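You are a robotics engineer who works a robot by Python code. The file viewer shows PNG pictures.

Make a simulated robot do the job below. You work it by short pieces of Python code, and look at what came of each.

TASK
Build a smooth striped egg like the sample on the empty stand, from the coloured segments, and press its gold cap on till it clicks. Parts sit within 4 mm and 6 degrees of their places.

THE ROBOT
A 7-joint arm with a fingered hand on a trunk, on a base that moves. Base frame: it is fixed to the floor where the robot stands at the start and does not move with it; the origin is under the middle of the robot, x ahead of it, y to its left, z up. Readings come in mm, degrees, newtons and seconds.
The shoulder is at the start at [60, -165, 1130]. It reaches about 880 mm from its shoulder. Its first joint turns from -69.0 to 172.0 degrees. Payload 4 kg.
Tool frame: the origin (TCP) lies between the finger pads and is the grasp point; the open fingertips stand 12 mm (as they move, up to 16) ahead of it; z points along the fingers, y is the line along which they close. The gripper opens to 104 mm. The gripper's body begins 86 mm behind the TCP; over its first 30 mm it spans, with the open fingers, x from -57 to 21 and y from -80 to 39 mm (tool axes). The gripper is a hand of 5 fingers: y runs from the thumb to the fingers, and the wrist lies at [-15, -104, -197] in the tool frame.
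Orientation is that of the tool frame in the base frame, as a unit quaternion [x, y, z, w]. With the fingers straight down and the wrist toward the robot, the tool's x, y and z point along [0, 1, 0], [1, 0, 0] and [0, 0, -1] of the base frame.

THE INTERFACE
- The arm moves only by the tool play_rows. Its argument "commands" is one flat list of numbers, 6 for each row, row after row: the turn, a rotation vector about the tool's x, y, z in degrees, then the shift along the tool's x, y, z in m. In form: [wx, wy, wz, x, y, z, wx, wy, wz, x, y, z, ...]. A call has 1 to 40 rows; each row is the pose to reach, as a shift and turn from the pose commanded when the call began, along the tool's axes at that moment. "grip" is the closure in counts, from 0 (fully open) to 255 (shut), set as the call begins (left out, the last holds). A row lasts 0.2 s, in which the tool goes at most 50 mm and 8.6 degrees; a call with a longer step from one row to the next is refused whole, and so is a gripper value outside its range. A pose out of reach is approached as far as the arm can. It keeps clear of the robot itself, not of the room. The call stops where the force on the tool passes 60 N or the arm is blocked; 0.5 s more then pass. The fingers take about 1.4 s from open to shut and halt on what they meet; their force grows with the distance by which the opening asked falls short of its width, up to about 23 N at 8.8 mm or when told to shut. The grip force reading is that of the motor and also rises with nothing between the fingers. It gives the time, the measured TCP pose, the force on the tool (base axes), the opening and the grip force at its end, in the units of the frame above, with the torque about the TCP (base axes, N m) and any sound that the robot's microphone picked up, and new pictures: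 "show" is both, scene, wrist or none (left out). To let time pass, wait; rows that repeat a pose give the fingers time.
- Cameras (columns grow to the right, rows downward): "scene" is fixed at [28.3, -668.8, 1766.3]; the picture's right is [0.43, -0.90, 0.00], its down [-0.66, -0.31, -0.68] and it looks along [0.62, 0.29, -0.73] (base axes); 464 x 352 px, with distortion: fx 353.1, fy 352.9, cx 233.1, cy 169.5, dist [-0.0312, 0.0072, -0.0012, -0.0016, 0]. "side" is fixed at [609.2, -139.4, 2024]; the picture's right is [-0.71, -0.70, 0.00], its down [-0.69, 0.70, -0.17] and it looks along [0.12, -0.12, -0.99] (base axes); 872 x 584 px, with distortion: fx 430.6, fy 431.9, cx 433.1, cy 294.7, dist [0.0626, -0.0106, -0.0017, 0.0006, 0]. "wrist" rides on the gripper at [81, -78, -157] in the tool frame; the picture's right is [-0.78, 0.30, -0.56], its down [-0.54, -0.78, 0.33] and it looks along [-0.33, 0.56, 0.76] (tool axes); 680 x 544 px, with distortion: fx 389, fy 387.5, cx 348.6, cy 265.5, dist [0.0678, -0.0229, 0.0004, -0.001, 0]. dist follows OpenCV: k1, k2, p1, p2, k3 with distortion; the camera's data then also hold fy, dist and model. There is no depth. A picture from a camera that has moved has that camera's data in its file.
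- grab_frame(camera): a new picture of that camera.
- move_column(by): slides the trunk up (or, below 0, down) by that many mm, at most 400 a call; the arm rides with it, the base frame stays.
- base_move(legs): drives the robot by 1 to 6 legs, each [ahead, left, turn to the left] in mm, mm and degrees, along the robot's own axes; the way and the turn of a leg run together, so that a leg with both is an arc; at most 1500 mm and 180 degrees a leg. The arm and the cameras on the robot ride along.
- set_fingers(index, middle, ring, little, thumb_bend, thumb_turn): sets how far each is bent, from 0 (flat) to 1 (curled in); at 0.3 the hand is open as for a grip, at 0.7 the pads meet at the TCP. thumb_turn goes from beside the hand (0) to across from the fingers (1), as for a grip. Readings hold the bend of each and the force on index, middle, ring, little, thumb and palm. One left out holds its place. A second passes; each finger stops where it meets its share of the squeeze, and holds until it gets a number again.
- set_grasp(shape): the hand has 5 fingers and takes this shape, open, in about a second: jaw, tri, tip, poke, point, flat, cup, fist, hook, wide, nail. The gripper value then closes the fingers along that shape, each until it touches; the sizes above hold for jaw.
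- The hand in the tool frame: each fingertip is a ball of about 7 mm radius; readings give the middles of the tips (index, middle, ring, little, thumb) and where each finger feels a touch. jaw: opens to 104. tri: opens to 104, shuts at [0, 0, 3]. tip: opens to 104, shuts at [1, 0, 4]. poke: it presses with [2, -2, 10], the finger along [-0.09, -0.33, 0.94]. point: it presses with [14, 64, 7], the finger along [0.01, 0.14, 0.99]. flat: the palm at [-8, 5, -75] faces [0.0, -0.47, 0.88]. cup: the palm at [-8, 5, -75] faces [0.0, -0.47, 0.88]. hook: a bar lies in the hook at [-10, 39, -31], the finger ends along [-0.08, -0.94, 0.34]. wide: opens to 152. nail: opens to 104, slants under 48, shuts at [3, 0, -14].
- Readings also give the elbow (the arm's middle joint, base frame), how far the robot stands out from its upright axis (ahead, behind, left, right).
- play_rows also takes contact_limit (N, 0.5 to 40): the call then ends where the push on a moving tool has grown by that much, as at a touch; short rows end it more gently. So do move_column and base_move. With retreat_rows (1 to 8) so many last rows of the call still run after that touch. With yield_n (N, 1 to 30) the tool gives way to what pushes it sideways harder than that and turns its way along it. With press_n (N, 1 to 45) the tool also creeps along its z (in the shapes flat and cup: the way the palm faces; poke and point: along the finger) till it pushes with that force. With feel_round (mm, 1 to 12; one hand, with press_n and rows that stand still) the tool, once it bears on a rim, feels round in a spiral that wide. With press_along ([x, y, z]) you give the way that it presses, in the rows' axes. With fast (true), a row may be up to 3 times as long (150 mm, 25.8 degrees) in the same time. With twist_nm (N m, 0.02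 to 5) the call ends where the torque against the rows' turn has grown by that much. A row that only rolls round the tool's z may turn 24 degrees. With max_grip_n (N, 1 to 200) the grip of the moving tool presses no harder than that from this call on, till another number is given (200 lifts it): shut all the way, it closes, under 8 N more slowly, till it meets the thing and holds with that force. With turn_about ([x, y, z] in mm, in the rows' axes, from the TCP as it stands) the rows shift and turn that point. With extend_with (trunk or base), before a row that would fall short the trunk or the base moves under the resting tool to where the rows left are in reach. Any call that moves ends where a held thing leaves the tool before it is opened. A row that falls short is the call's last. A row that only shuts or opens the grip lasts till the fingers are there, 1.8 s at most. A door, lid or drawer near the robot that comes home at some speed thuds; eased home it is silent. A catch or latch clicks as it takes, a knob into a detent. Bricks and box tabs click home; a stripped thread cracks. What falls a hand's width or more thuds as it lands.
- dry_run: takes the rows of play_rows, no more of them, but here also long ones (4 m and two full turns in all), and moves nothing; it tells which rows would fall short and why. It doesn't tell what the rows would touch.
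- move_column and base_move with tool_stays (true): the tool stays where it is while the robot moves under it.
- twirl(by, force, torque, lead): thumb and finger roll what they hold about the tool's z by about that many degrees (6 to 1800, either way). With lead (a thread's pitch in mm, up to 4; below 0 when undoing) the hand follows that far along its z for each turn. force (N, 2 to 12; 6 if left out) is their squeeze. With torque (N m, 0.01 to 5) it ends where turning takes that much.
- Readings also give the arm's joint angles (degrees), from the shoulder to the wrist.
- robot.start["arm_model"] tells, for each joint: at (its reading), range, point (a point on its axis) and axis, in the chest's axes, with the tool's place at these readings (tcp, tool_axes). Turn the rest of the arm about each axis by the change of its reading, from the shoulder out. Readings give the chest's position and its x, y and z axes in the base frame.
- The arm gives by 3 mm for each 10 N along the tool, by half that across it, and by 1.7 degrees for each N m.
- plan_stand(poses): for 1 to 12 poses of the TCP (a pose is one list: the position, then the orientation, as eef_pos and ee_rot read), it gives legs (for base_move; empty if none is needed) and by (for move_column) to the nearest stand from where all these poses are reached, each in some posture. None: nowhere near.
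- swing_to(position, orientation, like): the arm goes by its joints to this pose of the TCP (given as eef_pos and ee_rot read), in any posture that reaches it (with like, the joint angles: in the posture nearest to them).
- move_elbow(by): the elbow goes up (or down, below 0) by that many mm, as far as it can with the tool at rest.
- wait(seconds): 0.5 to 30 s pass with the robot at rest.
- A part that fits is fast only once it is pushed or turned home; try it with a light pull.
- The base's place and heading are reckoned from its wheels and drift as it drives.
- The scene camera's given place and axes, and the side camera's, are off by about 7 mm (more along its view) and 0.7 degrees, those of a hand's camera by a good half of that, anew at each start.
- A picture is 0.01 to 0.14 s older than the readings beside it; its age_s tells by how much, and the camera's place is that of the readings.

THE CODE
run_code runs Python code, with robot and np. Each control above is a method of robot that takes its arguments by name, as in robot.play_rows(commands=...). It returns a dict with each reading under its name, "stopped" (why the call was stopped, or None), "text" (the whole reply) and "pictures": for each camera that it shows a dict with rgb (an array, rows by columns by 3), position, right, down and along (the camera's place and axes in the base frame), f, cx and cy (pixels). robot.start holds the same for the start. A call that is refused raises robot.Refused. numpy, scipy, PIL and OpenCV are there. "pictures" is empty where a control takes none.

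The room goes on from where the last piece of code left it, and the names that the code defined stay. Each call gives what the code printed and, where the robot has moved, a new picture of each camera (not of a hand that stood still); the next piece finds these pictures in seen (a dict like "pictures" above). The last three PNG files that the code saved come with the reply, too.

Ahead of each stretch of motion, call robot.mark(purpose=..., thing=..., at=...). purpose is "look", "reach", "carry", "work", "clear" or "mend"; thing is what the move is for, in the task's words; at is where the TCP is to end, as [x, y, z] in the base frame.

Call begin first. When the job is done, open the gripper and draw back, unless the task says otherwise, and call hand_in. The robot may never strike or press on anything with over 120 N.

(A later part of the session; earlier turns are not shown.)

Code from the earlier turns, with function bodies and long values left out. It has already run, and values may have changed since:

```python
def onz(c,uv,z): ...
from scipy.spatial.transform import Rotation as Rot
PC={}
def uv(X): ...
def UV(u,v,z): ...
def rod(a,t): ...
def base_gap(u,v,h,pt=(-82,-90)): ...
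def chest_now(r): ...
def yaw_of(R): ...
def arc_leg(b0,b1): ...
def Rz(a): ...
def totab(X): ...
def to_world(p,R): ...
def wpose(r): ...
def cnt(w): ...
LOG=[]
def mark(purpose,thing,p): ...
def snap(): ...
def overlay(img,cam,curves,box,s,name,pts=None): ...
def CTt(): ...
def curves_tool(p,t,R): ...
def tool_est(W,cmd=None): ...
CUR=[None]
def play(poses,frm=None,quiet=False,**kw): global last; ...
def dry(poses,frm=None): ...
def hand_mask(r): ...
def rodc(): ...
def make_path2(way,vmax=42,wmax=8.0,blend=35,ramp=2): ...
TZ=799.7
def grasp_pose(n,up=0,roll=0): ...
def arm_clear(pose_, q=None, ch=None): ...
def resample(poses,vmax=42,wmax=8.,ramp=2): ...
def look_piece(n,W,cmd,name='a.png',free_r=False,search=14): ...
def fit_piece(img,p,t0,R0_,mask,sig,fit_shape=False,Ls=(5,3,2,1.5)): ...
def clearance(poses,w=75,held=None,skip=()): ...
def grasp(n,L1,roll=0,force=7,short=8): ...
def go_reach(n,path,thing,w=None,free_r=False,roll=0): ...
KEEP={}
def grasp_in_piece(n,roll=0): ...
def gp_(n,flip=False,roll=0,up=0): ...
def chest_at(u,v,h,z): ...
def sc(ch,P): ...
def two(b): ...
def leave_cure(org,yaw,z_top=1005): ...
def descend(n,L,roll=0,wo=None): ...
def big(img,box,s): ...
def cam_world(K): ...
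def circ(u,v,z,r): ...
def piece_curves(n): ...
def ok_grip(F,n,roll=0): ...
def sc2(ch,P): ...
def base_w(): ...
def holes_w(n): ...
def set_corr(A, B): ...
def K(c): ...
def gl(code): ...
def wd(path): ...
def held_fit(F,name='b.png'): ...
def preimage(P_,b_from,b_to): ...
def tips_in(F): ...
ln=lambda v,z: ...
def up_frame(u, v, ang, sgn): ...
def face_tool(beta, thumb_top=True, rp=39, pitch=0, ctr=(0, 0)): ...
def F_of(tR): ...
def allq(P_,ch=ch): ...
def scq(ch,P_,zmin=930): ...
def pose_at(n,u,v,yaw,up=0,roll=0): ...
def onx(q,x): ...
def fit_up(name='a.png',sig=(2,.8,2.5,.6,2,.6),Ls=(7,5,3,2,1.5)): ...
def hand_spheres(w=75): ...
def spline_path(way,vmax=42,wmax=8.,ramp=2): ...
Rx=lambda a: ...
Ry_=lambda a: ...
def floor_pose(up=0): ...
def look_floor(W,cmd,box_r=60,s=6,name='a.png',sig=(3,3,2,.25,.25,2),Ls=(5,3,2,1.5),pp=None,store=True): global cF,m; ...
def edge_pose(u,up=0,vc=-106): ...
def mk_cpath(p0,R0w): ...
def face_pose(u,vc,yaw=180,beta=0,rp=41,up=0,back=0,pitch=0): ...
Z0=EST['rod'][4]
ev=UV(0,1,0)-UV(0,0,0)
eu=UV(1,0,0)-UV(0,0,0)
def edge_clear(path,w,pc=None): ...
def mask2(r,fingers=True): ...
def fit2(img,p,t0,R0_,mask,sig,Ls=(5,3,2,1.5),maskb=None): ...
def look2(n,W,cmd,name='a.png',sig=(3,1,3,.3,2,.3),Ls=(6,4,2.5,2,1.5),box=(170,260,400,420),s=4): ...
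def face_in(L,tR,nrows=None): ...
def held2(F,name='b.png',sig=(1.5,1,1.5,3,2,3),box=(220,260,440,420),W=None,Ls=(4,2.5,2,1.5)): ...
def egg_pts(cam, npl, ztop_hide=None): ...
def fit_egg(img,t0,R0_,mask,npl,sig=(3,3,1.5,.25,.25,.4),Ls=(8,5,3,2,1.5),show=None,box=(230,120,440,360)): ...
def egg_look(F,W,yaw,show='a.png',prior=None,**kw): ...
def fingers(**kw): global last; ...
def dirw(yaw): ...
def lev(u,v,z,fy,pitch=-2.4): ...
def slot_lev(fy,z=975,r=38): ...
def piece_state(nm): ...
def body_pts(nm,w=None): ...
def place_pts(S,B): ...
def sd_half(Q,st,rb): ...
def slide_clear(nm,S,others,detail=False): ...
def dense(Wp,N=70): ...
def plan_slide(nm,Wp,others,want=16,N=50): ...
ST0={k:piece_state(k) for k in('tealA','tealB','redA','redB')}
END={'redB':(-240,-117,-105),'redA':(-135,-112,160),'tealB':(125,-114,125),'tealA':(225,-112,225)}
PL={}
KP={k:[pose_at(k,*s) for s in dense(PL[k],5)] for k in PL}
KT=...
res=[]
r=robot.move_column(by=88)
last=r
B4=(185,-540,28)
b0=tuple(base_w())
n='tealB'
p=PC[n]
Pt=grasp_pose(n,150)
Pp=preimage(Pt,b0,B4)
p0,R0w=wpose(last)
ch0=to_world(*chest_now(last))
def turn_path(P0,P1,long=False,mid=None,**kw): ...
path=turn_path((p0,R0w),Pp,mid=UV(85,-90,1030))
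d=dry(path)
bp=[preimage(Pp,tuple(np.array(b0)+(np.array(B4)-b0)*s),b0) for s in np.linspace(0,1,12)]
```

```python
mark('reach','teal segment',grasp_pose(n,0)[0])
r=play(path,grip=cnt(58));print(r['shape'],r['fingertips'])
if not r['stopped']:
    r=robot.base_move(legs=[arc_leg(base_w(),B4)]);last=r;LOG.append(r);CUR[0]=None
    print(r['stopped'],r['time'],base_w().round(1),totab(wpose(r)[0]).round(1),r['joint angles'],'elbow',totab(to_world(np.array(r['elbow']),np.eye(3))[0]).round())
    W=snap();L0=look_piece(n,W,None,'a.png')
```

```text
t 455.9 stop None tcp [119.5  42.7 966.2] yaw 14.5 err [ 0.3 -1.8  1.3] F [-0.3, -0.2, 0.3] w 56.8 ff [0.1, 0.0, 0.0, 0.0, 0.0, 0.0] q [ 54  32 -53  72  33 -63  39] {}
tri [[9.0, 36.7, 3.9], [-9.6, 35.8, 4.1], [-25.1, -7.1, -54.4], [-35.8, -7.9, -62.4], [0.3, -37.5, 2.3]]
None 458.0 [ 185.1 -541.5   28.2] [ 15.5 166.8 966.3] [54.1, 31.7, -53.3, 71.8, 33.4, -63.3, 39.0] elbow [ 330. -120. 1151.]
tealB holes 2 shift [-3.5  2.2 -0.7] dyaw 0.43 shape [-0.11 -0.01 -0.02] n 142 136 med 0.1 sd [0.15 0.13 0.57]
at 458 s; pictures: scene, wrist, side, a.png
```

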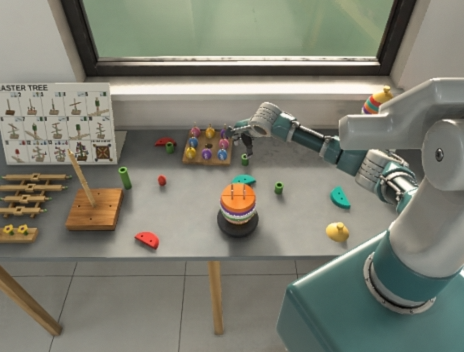

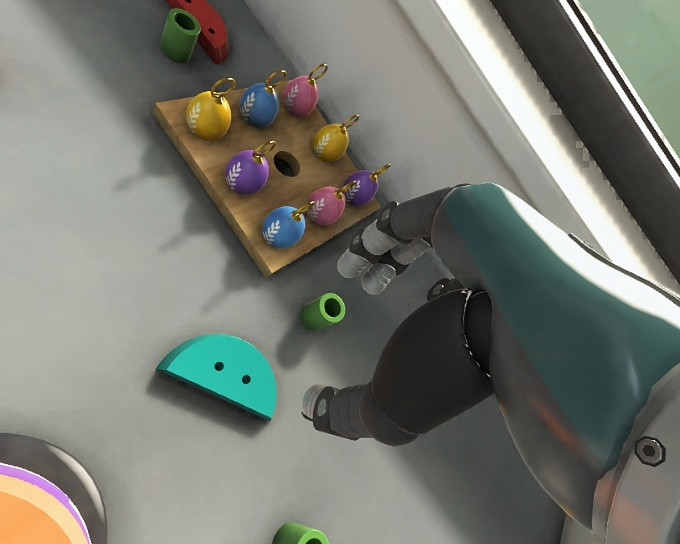

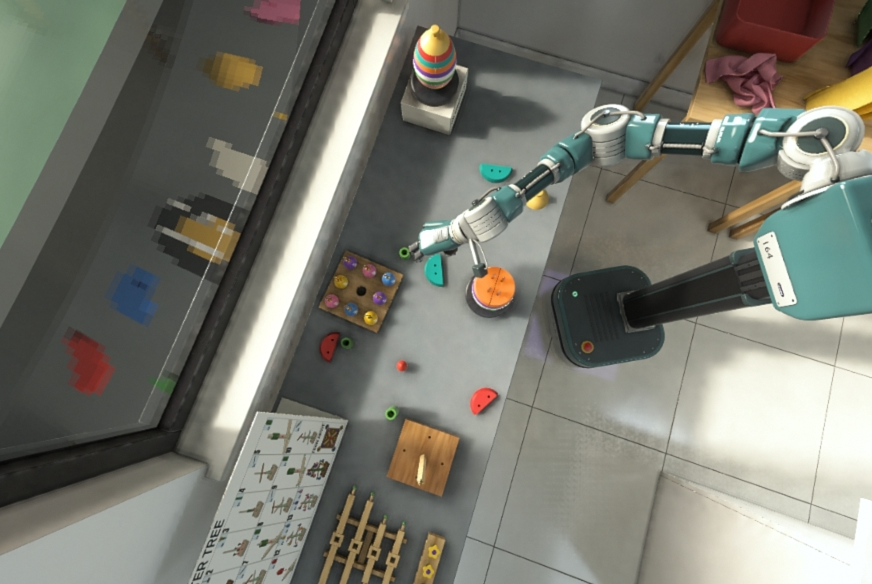

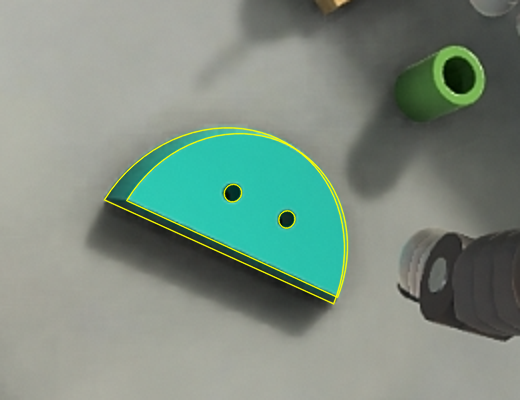

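```python
pt,Rt=L0['pt'],L0['Rt'];cw=cam_world((W,pt,Rt));KEEP['tealB_high']=(W,pt,Rt)
def circw(u,v,z,r): th=np.linspace(0,2*np.pi,90);return np.array([UV(u+r*np.cos(a),v+r*np.sin(a),z) for a in th])
c_=uv(rodc())
cv=[circw(*c_,Z0+98,49.7),circw(*c_,Z0+84,53.5),circw(*c_,824,67),circw(146,123,800,12),circw(35,263,800,12),circw(35,263,836,12),circw(-254,331,800,12),circw(-254,331,836,12),np.array([UV(a,b,800) for a,b in[(-203,446),(-203,247),(-10,247),(-10,446)]])]+piece_curves('redA')
overlay(W['rgb'],cw,cv,(0,280,400,544),3,'a.png');overlay(W['rgb'],cw,cv,(120,0,400,340),3,'b.png')
```

```text
at 458 s; pictures: a.png, b.png
```

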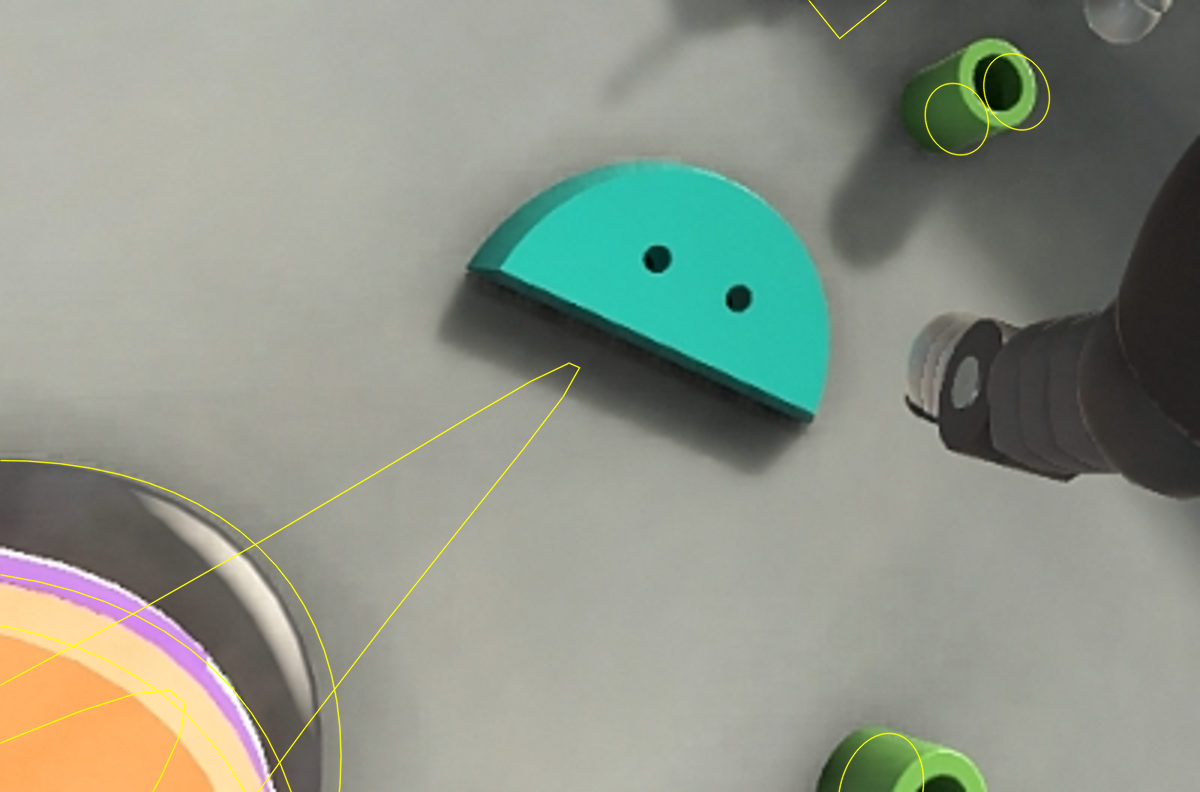

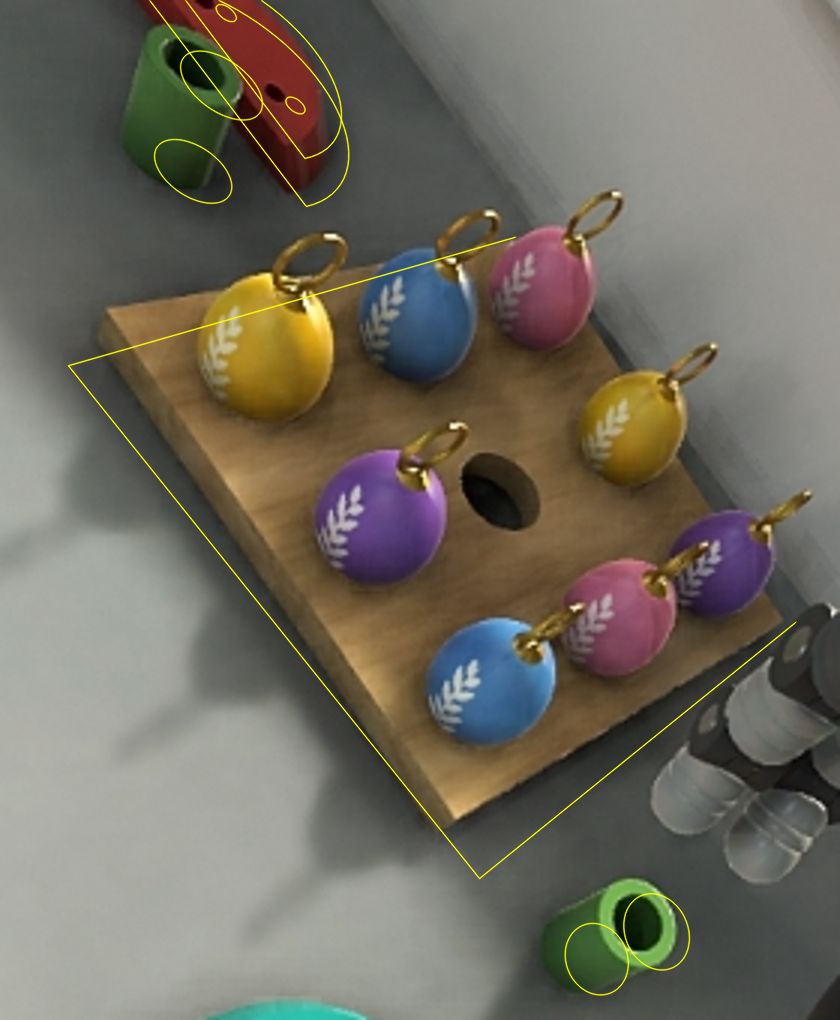

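```python
def shift_corr(du,dv_):
    A=np.array([UV(0,0,0),UV(100,0,0)]);d=eu*du+ev*dv_;set_corr(A,A+d);return d
d_=shift_corr(3.5,1.5);PC[n]['c']=PC[n]['c']+d_;KEEP['tealB_high']=(W,pt+d_,Rt)
p0,R0w=wpose(last);pg,Rg=grasp_pose(n,30)
path=make_path2([(p0,R0w),(pg+[0,0,40],Rg),(pg,Rg)],blend=30);print(clearance(path+[grasp_pose(n,0)],58,skip=('table',)),dry(path)[:100])
ch0=to_world(*chest_now(last));print(arm_clear(grasp_pose(n,0)))
L1=go_reach(n,path,'teal segment',w=58)
```

```text
D [ 9.88 -7.44 -0.23] resid [[0.0, 0.0], [0.0, 0.0]]
{'tray': (24, 'row', 5, 'sph', 6)} every row is in reach
[(1060, 35, 'rods'), (1068, 33, 'rods'), (1092, 40, 'rods'), (1122, 31, 'rods'), (1163, 40, 'rods'), (1198, 36, 'rods'), (1233, 40, 'rods')]
t 459.6 stop None tcp [ 16.9 167.9 846.6] yaw 22.9 err [-0.2  0.2  1.7] F [-0.5, 0.7, -1.0] w 56.8 ff [0.1, 0.0, 0.0, 0.0, 0.0, 0.0] q [ 48  24 -54  55  28 -47  38] {}
elbow [ 301. -140. 1113.]
tealB holes 2 shift [ 0.1  1.4 -0.5] dyaw 0.03 shape [-0.17 -0.01 -0.01] n 114 113 med 0.08 sd [0.17 0.17 0.42]
at 460 s; pictures: scene, wrist, side, c.png
```

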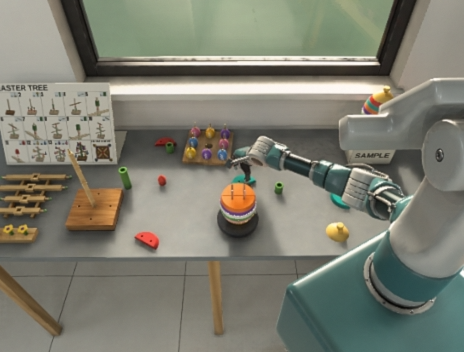

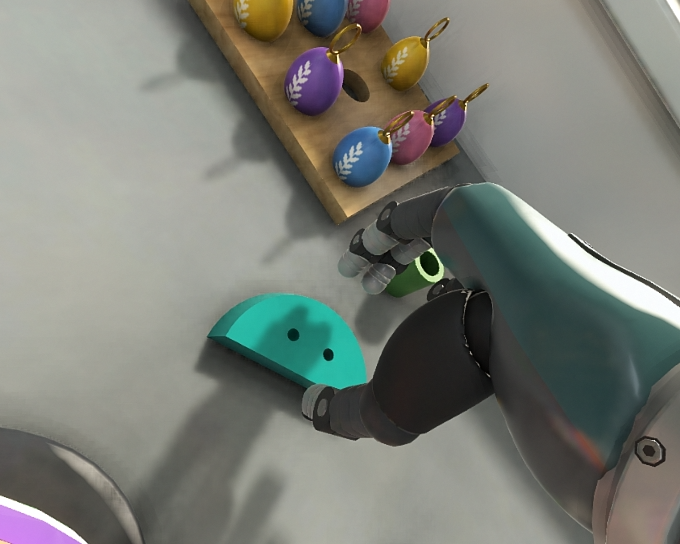

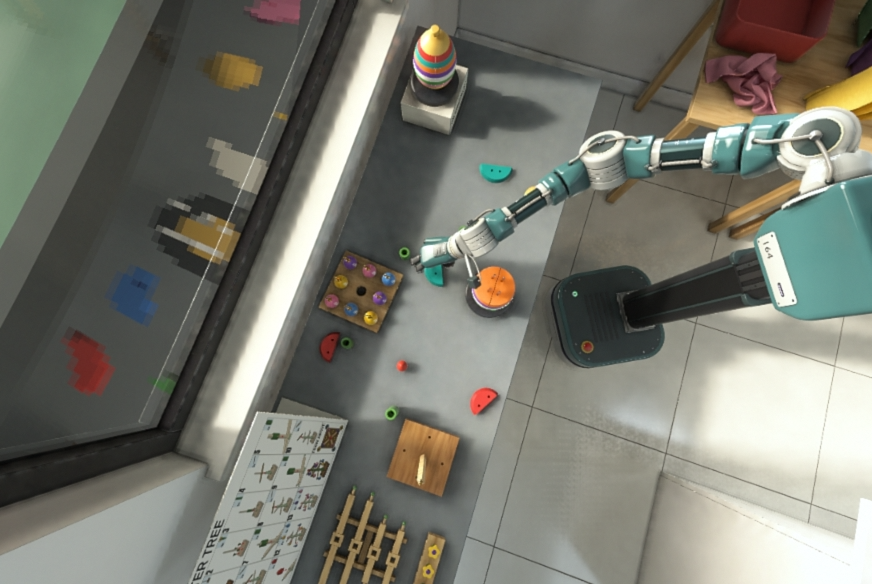

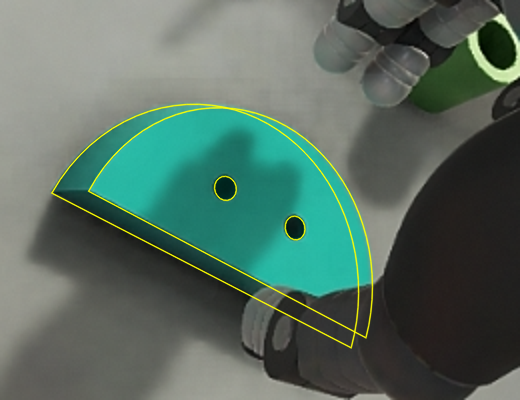

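```python
F=grasp(n,L1,force=4,short=8);print(tips_in(F).round(1))
```

```text
t 462.4 stop None tcp [ 14.8 170.2 813.3] yaw 23.4 err [ 0.9  1.7 -1. ] F [0.5, 0.1, -0.6] w 56.8 ff [0.0, 0.0, 0.1, 0.1, 0.0, 0.0] q [ 47  21 -54  47  29 -41  35] {}
tealB holes 2 shift [ 0.1 -0.3 -0.3] dyaw -0.09 shape [-0.15  0.    0.  ] n 105 103 med 0.1 sd [0.18 0.17 0.37]
finger heights [np.float64(11.2), np.float64(11.3), np.float64(11.5)] thumb x,y [ 0.8 -6.4]
t 464.2 stop None tcp [ 17.6 168.9 815.9] yaw 23.3 err [ 0.8 -0.7  0.9] F [0.0, -0.7, 1.0] w 40.0 ff [1.8, 1.4, 0.0, 0.1, 3.4, 0.1] q [ 47  22 -54  48  29 -42  36] {'mean force': [-0.06, 0.07, 0.05], 'touch': [[8.6, 21.6, 6.6], [-8.2, 21.2, 5.7], None, None, [0.4, -24.2, 3.2]]}
 touch 0 [8.6, 21.6, 6.6] dist 5.9 down 38.0; touch 1 [-8.2, 21.2, 5.7] dist 5.4 down 32.0; touch 4 [0.4, -24.2, 3.2] dist 5.2 down 3.0;
held [  0.1 -23.7   0.9] turned [ 1.  -0.  -0.5] 82 81
finger heights [np.float64(12.8), np.float64(12.9), np.float64(12.3)] thumb x,y [-0.  -3.3]
[[ 9.1 50.   0.5]
 [-9.1 49.5  0.5]
 [ 0.5 -5.7  2.2]]
at 464 s; pictures: scene, wrist, side, b.png
```

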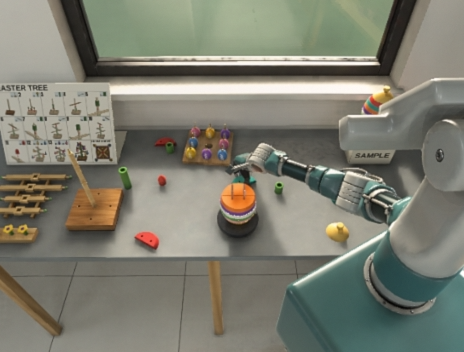

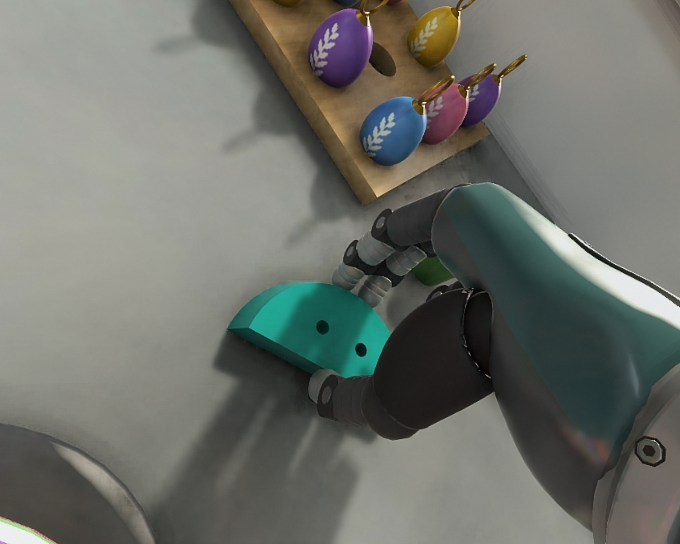

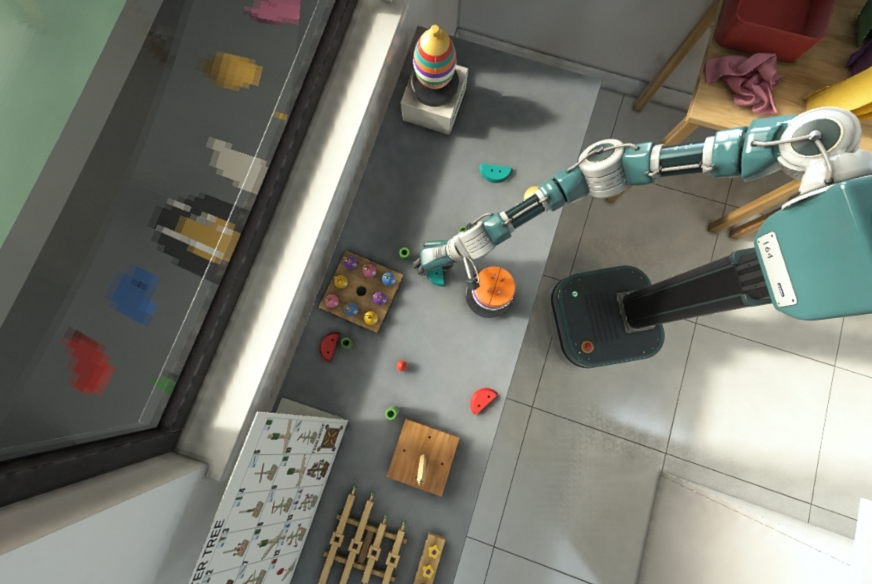

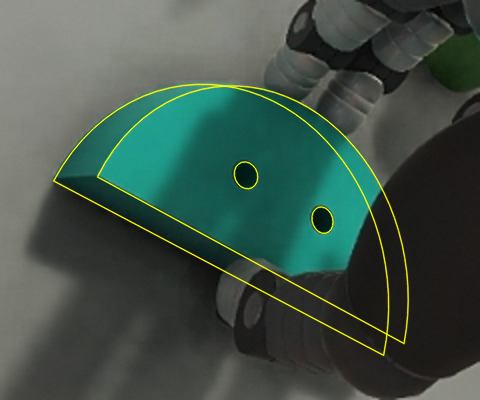

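```python
def slide_path(nm,S,up=-.3,vmax=24,wmax=6.5): return resample([pose_at(nm,*s,up) for s in S],vmax,wmax,2)
def slide_state(F,W=None,name='b.png'):
    W=W or snap();G=fit_piece(W['rgb'],p,F['t'],F['R'],hand_mask(last),(2.5,2.5,1.5,2,2,8),Ls=(8,5,3,2,1.5));pt,Rt=tool_est(W,None);cw_=pt+Rt@G['t'];m_=Rt@G['R'][:,1];m_[2]=0;m_/=np.linalg.norm(m_)
    p['c']=np.r_[cw_[:2],TZ+14];p['m']=m_
    print('state',piece_state(n).round(1),'z',cw_[2].round(1),'moved',(G['t']-F['t']).round(1),'turned',np.degrees(Rot.from_matrix(F['R'].T@G['R']).as_rotvec()).round(1),G['n'],G['nin'],tips_in(G).round(1).tolist())
    if name: overlay(W['rgb'],CTt(),curves_tool(p,G['t'],G['R']),(180,200,460,440),3,name)
    return G,(W,pt,Rt)
A=PL[n].copy();A[0]=piece_state(n);S=dense(A,100);print(slide_clear(n,S,{'tealA':ST0['tealA']},True))
path=slide_path(n,S[:38]);d=dry(path+slide_path(n,S[37:])[::2]);print(len(path),d[:200])
if 'every row' in d:
    mark('carry','teal segment',pose_at(n,*END[n])[0]);r=play(path);F,Kp=slide_state(F)
```

```text
{'rods': (15.5, 11, 20), 'stand': (15.4, 50, 3), 'egg': (20.5, 81, 15), 'tubes': (15.6, 53, 35)}
11 every row is in reach
t 466.6 stop None tcp [ 78.1 104.8 814.4] yaw 79.4 err [-0.2  0.1 -0.2] F [0.0, -0.3, 0.3] w 39.3 ff [2.1, 1.8, 0.0, 0.0, 3.5, 0.1] q [ 43  35 -52  54  88 -47 -57] {'touch': [[8.6, 21.0, 6.0], [-8.2, 20.3, 5.8], None, None, [0.0, -23.2, 2.4]]}
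state [101.3  99.1  79.1] z 813.4 moved [0.6 0.2 0.4] turned [-0.2  0.4  0.6] 82 82 [[8.6, 50.6, 2.1], [-9.2, 49.3, 0.3], [-1.2, -5.3, 1.7]]
at 467 s; pictures: scene, wrist, side, b.png
```

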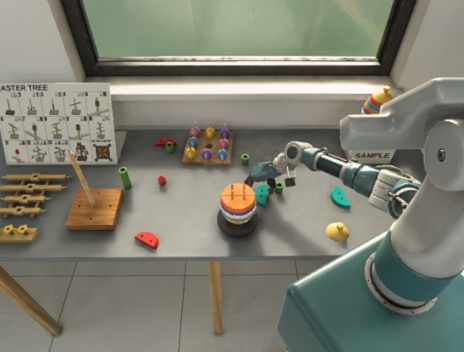

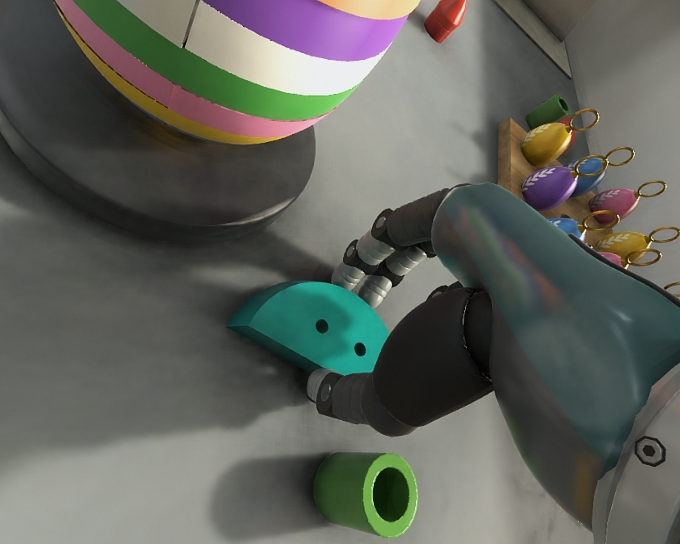

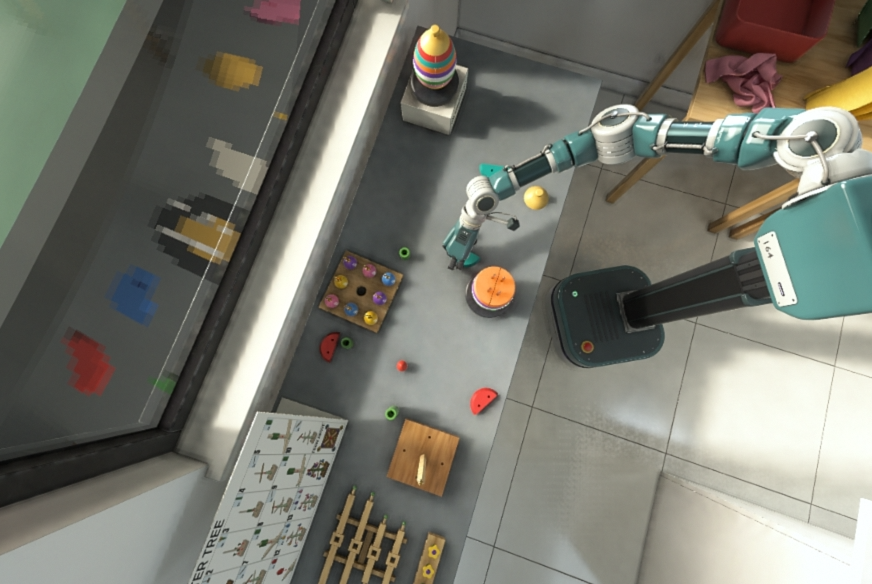

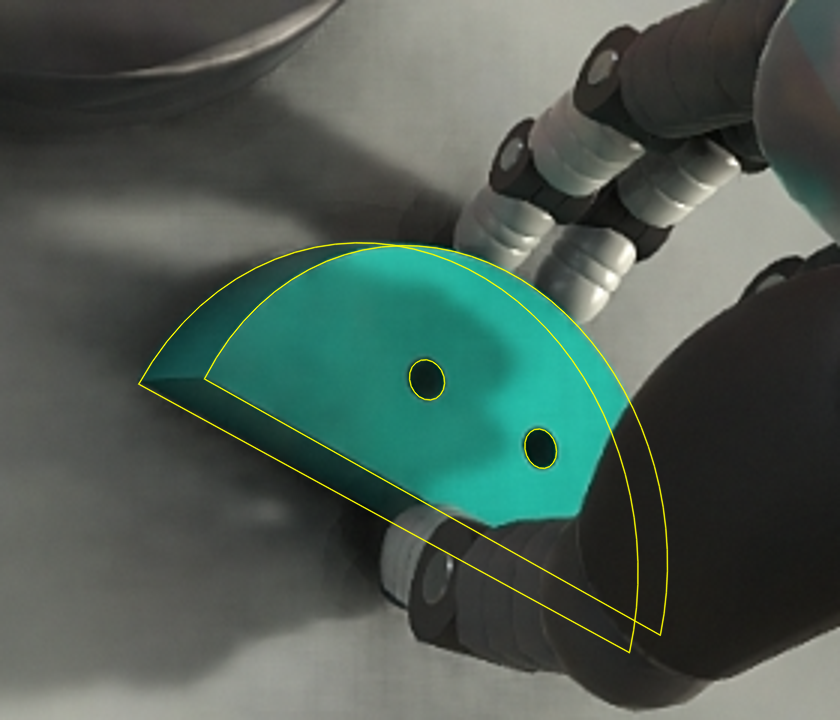

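```python
KEEP['tealB_mid']=Kp;cw=cam_world(Kp)
print('tube top',totab(onz(cw,np.array([[390,494.]]),834)).round(1),'bottom',totab(onz(cw,np.array([[314,489.],[335,455],[335,522]]),800)).round(1))
path=slide_path(n,S[37:]);d=dry(path);print(len(path),d[:200])
tb=totab(onz(cw,np.array([[390,494.]]),834))[0]
if 'every row' in d and np.hypot(tb[0]-146,tb[1]-123)<7:
    r=play(path);F,Kp=slide_state(F)
```

```text
tube top [[145.8 123.  834. ]] bottom [[148.2 108.4 800. ]
 [133.7 116.7 800. ]
 [159.  121.4 800. ]]
16 every row is in reach
t 470.7 stop None tcp [ 106.3 -126.   814.1] yaw 125.2 err [ 0.5  0.7 -0.5] F [0.0, -0.4, 3.5] w 39.4 ff [2.1, 1.9, 0.1, 0.1, 4.3, 0.0] q [ 28  48 -58  92  89 -58 -75] {'touch': [[9.2, 21.5, 6.2], [-7.7, 21.1, 4.5], None, None, [0.0, -24.2, 3.0]]}
state [ 126.1 -113.5  124.8] z 813.3 moved [-0.2 -0.1  0.2] turned [-0.3 -0.1  0.1] 81 79 [[8.3, 49.3, 1.3], [-8.8, 49.8, 0.5], [-0.9, -5.3, 1.5]]
at 471 s; pictures: scene, wrist, side, b.png
```

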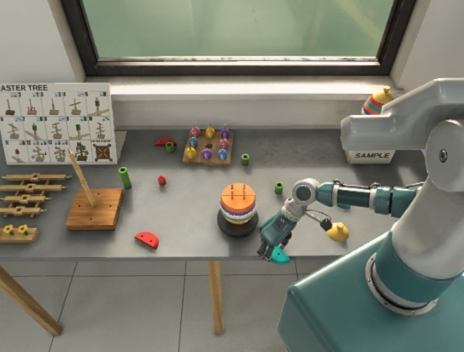

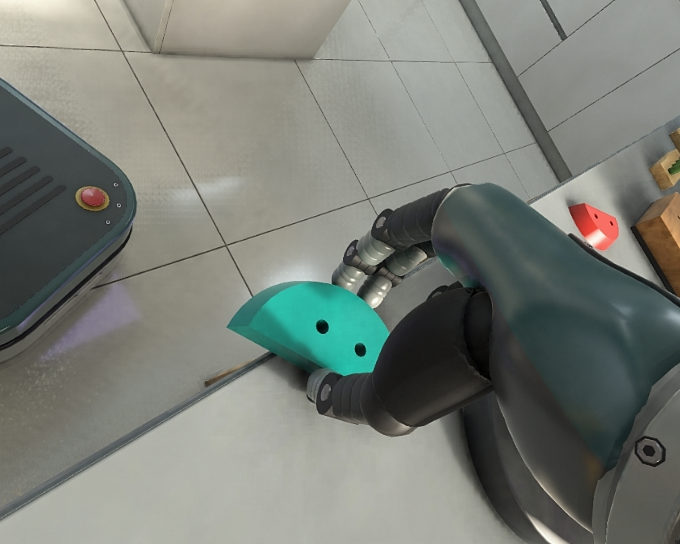

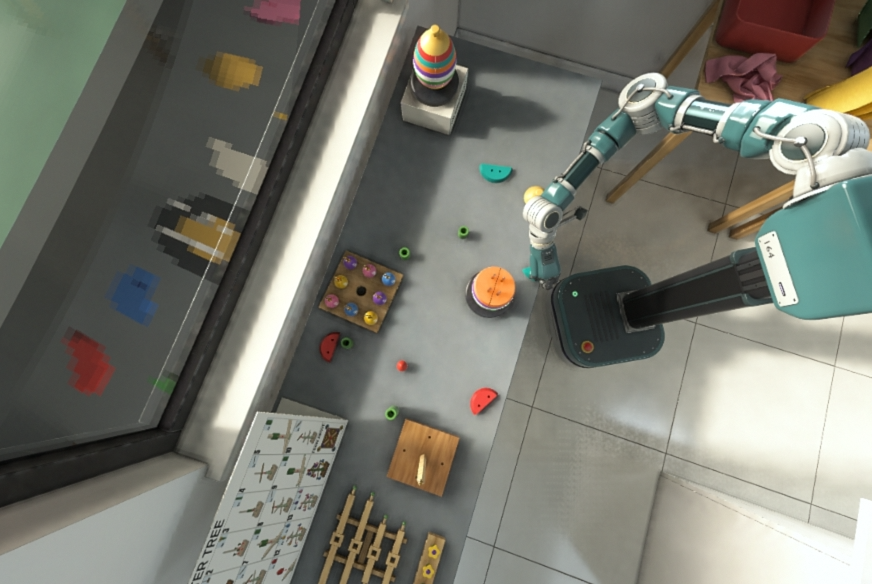

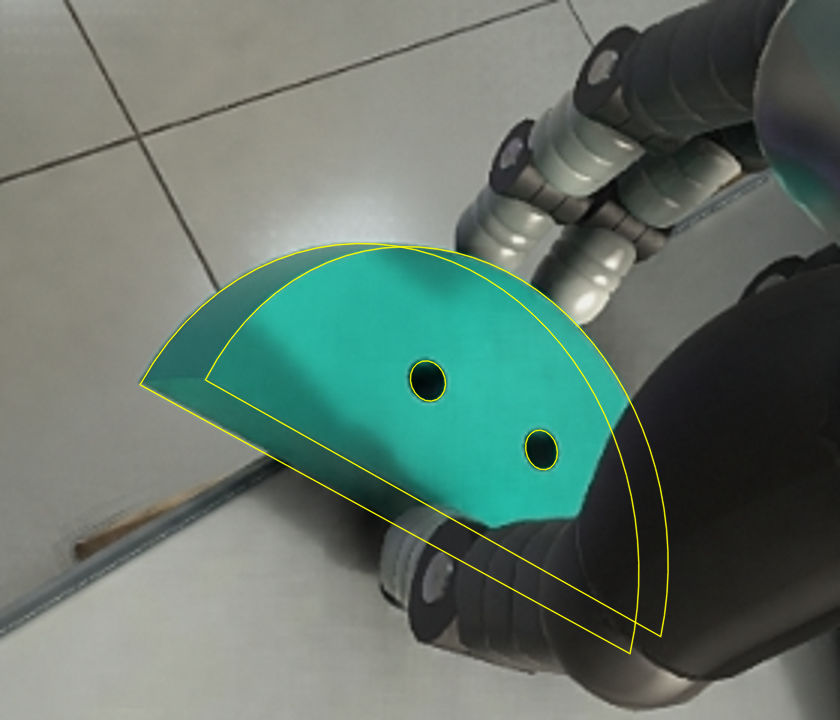

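```python
def edge_check(Kp,px):
    cw=cam_world(Kp);X=totab(onz(cw,np.array(px,float),TZ));st=piece_state(n);ve=X[:,1].mean();com=st[1]+.4244*(p['rb']+p['rt'])/2*np.cos(np.radians(st[2]))
    print('edge v',X[:,:2].round(1).tolist(),'centre inside',round(st[1]-ve,1),'mass inside',round(com-ve,1));return ve,com-ve
ve,mi=edge_check(Kp,[(5,517.5),(180,411.5),(265,359.5),(420,268)])
STG={n:piece_state(n)}
n2='tealA';c0=CUR[0];pg,Rg=grasp_pose(n2,30)
way=[c0,(c0[0]+[0,0,75],c0[1]),(pg+[0,0,45],Rg),(pg,Rg)];path=make_path2(way,blend=[30,30]);print(len(path),dry(path)[:200],clearance(path,58,skip=('table',)))
```

```text
edge v [[238.0, -132.3], [185.5, -132.6], [145.4, -133.0], [16.9, -132.8]] centre inside 19.2 mass inside 7.7
13 every row is in reach {}
at 471 s; pictures: scene, wrist, side
```

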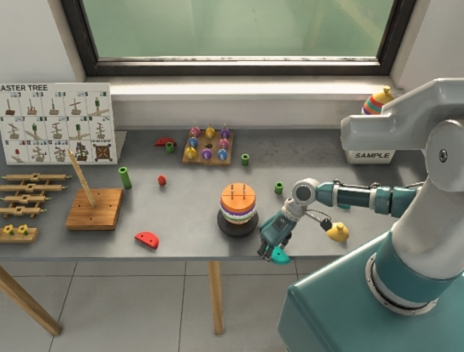

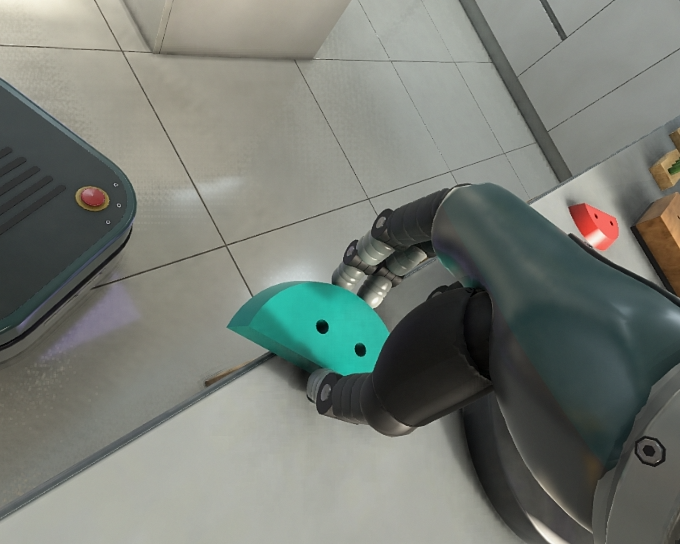

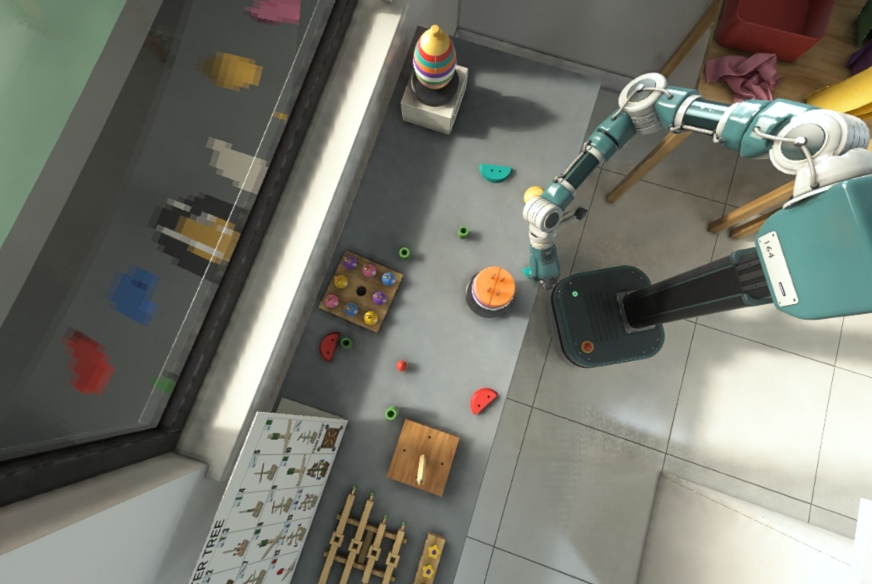

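```python
mark('clear','teal segment',c0[0]+[0,0,75]);r=play([c0]*2,grip=cnt(58))
n='tealA';p=PC[n];L1=go_reach(n,path,'teal segment',w=58);KEEP['tealA_hov']=(snap(),L1['pt'],L1['Rt'])
```

```text
t 472.3 stop None tcp [ 106.4 -126.6  813.5] yaw 125.2 err [-0.   0.4 -1.1] F [0.1, -0.1, 0.5] w 59.2 ff [0.1, 0.0, 0.0, 0.0, 0.0, 0.0] q [ 28  48 -58  92  89 -58 -75] {'mean force': [-0.16, -0.14, 0.94]}
t 476.1 stop None tcp [355.1  85.8 844.6] yaw 100.9 err [ 0.6 -0.6 -0.3] F [1.0, -0.1, -0.7] w 59.2 ff [0.0, 0.0, 0.1, 0.1, 0.1, 0.0] q [  33   58  -44   49  112  -73 -103] {}
elbow [ 496. -180. 1165.]
tealA holes 2 shift [ 1.   1.3 -0.2] dyaw -0.07 shape [-0.11 -0.   -0.02] n 111 111 med 0.07 sd [0.18 0.17 0.42]
at 476 s; pictures: scene, wrist, side, c.png
```

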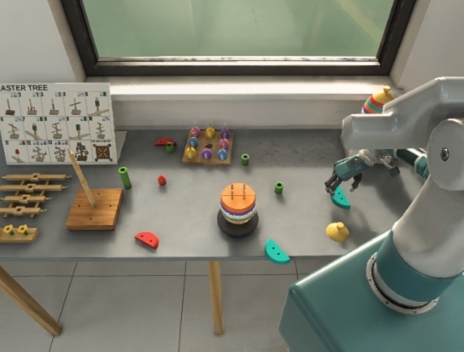

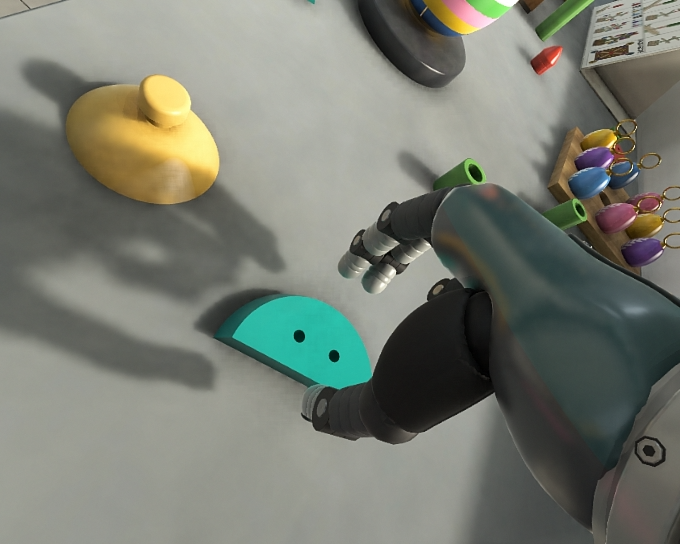

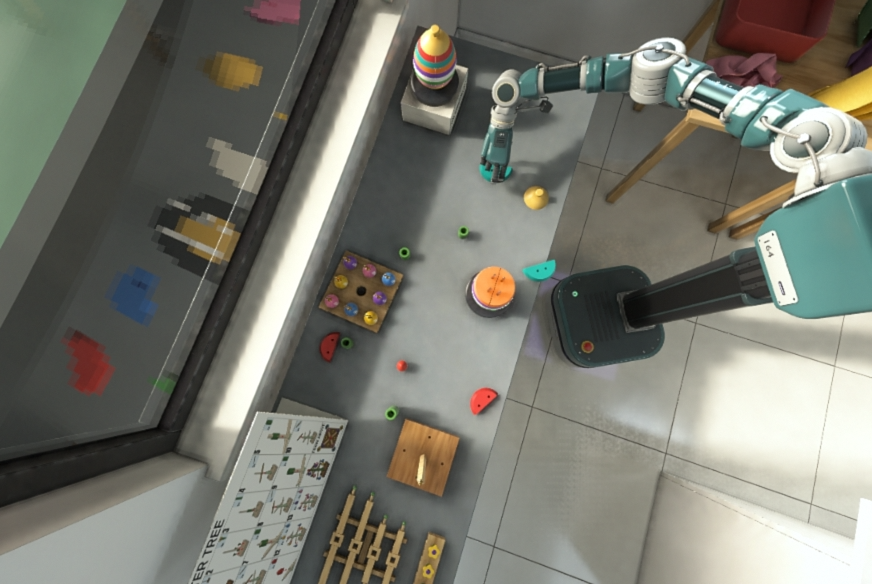

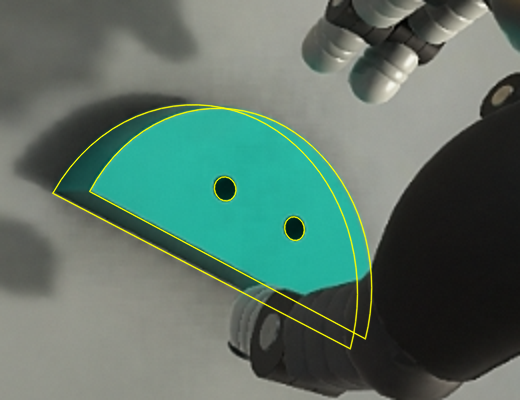

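```python
END[n]=(225,-110,220);A=PL[n].copy();A[0]=piece_state(n);A[-1]=END[n];S=dense(A,100);print(slide_clear(n,S,{'tealB':STG['tealB']},True))
path=slide_path(n,S);d=dry(path);print(len(path),d[:400])
if 'every row' in d: F=grasp(n,L1,force=4,short=8);print(tips_in(F).round(1))
```

```text
{'cap': (15.9, 44, 25)}
21 every row is in reach
t 478.1 stop None tcp [352.2  87.8 813.3] yaw 100.9 err [ 0.1  1.5 -1.4] F [-0.1, -0.2, 0.0] w 59.2 ff [0.0, 0.0, 0.1, 0.0, 0.0, 0.1] q [  34   53  -44   42  111  -73 -108] {}
tealA holes 2 shift [ 0.1  0.6 -0.6] dyaw 0.03 shape [-0.12  0.01 -0.01] n 105 101 med 0.09 sd [0.18 0.17 0.36]
finger heights [np.float64(12.1), np.float64(12.3), np.float64(12.3)] thumb x,y [ 0.4 -6.9]
t 480.4 stop None tcp [352.   88.  813.7] yaw 100.9 err [ 0.2  1.7 -1. ] F [0.0, -0.3, 0.1] w 41.1 ff [1.8, 1.8, 0.0, 0.0, 3.4, 0.0] q [  34   53  -44   42  111  -73 -108] {'mean force': [-0.07, 0.17, 0.34], 'touch': [[8.3, 21.9, 5.8], [-8.1, 21.9, 6.7], None, None, [0.3, -22.8, 2.9]]}
 touch 0 [8.3, 21.9, 5.8] dist 5.8 down 22.0; touch 1 [-8.1, 21.9, 6.7] dist 6.2 down 30.0; touch 4 [0.3, -22.8, 2.9] dist 5.4 down 0.0;
held [  0.  -23.3   0.3] turned [0.9 0.2 0. ] 82 78
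finger heights [np.float64(12.3), np.float64(12.5), np.float64(11.7)] thumb x,y [-0.  -4.2]
[[ 9.5 50.6  1.8]
 [-9.3 50.6  1.7]
 [ 0.1 -4.8  2.7]]
at 480 s; pictures: scene, wrist, side, b.png
```

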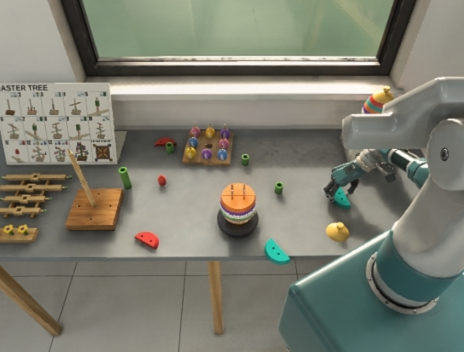

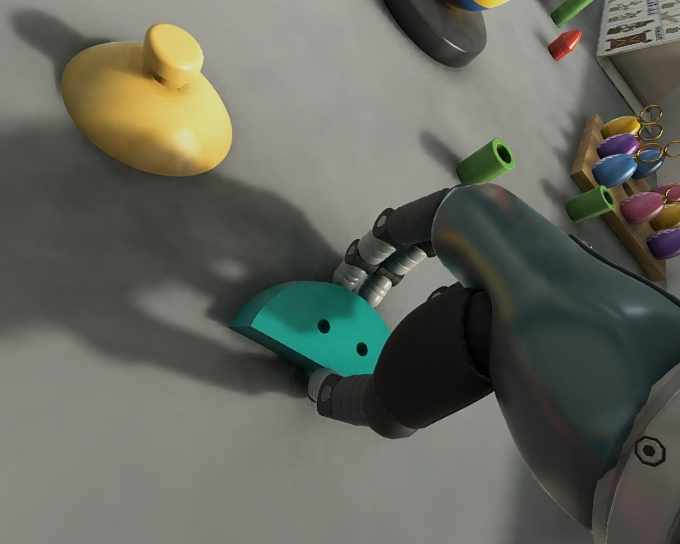

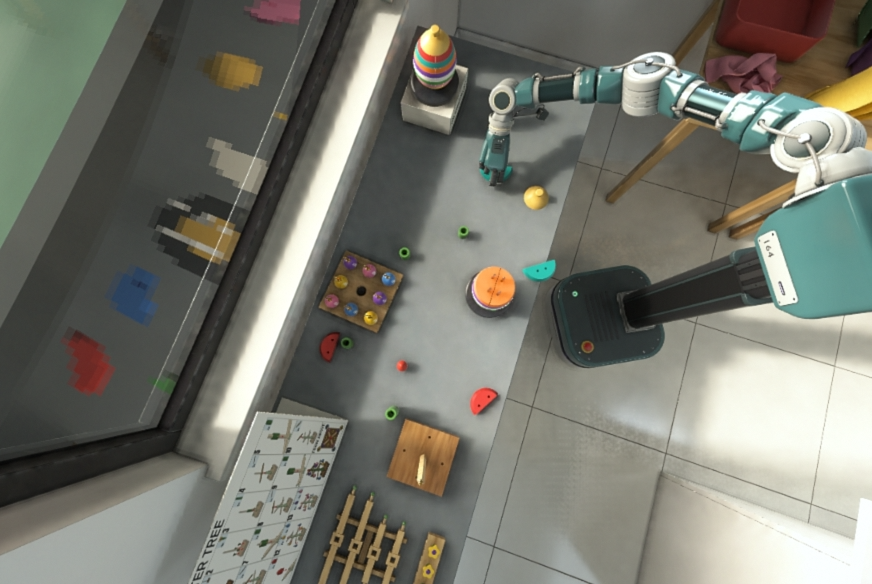

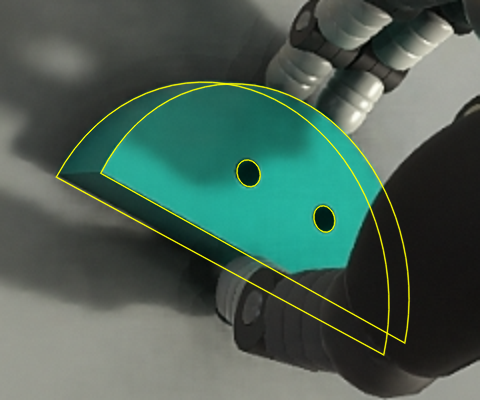

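```python
KEEP['tealA_low']=(snap(),)+tool_est(snap(),CUR[0])
A[0]=piece_state(n);path=slide_path(n,dense(A,100),up=0)
mark('carry','teal segment',pose_at(n,*END[n])[0]);r=play(path);F,Kp=slide_state(F)
```

```text
t 485.1 stop None tcp [ 238.4 -127.1  814.7] yaw -140.1 err [-0.4  0.8 -0.2] F [-0.4, 0.8, 0.7] w 39.3 ff [1.4, 1.7, 0.0, 0.1, 3.5, 0.0] q [  41   48  -75   91   77 -101 -148] {'touch': [[8.0, 20.6, 6.2], [-7.0, 20.7, 6.4], None, None, [-0.4, -22.9, 4.2]]}
state [ 224.2 -109.1 -140.7] z 813.5 moved [0.3 0.  1. ] turned [-0.3  1.   0.6] 83 80 [[9.7, 50.4, 1.1], [-8.7, 49.6, 0.8], [0.2, -5.3, 1.9]]
at 485 s; pictures: scene, wrist, side, b.png
```

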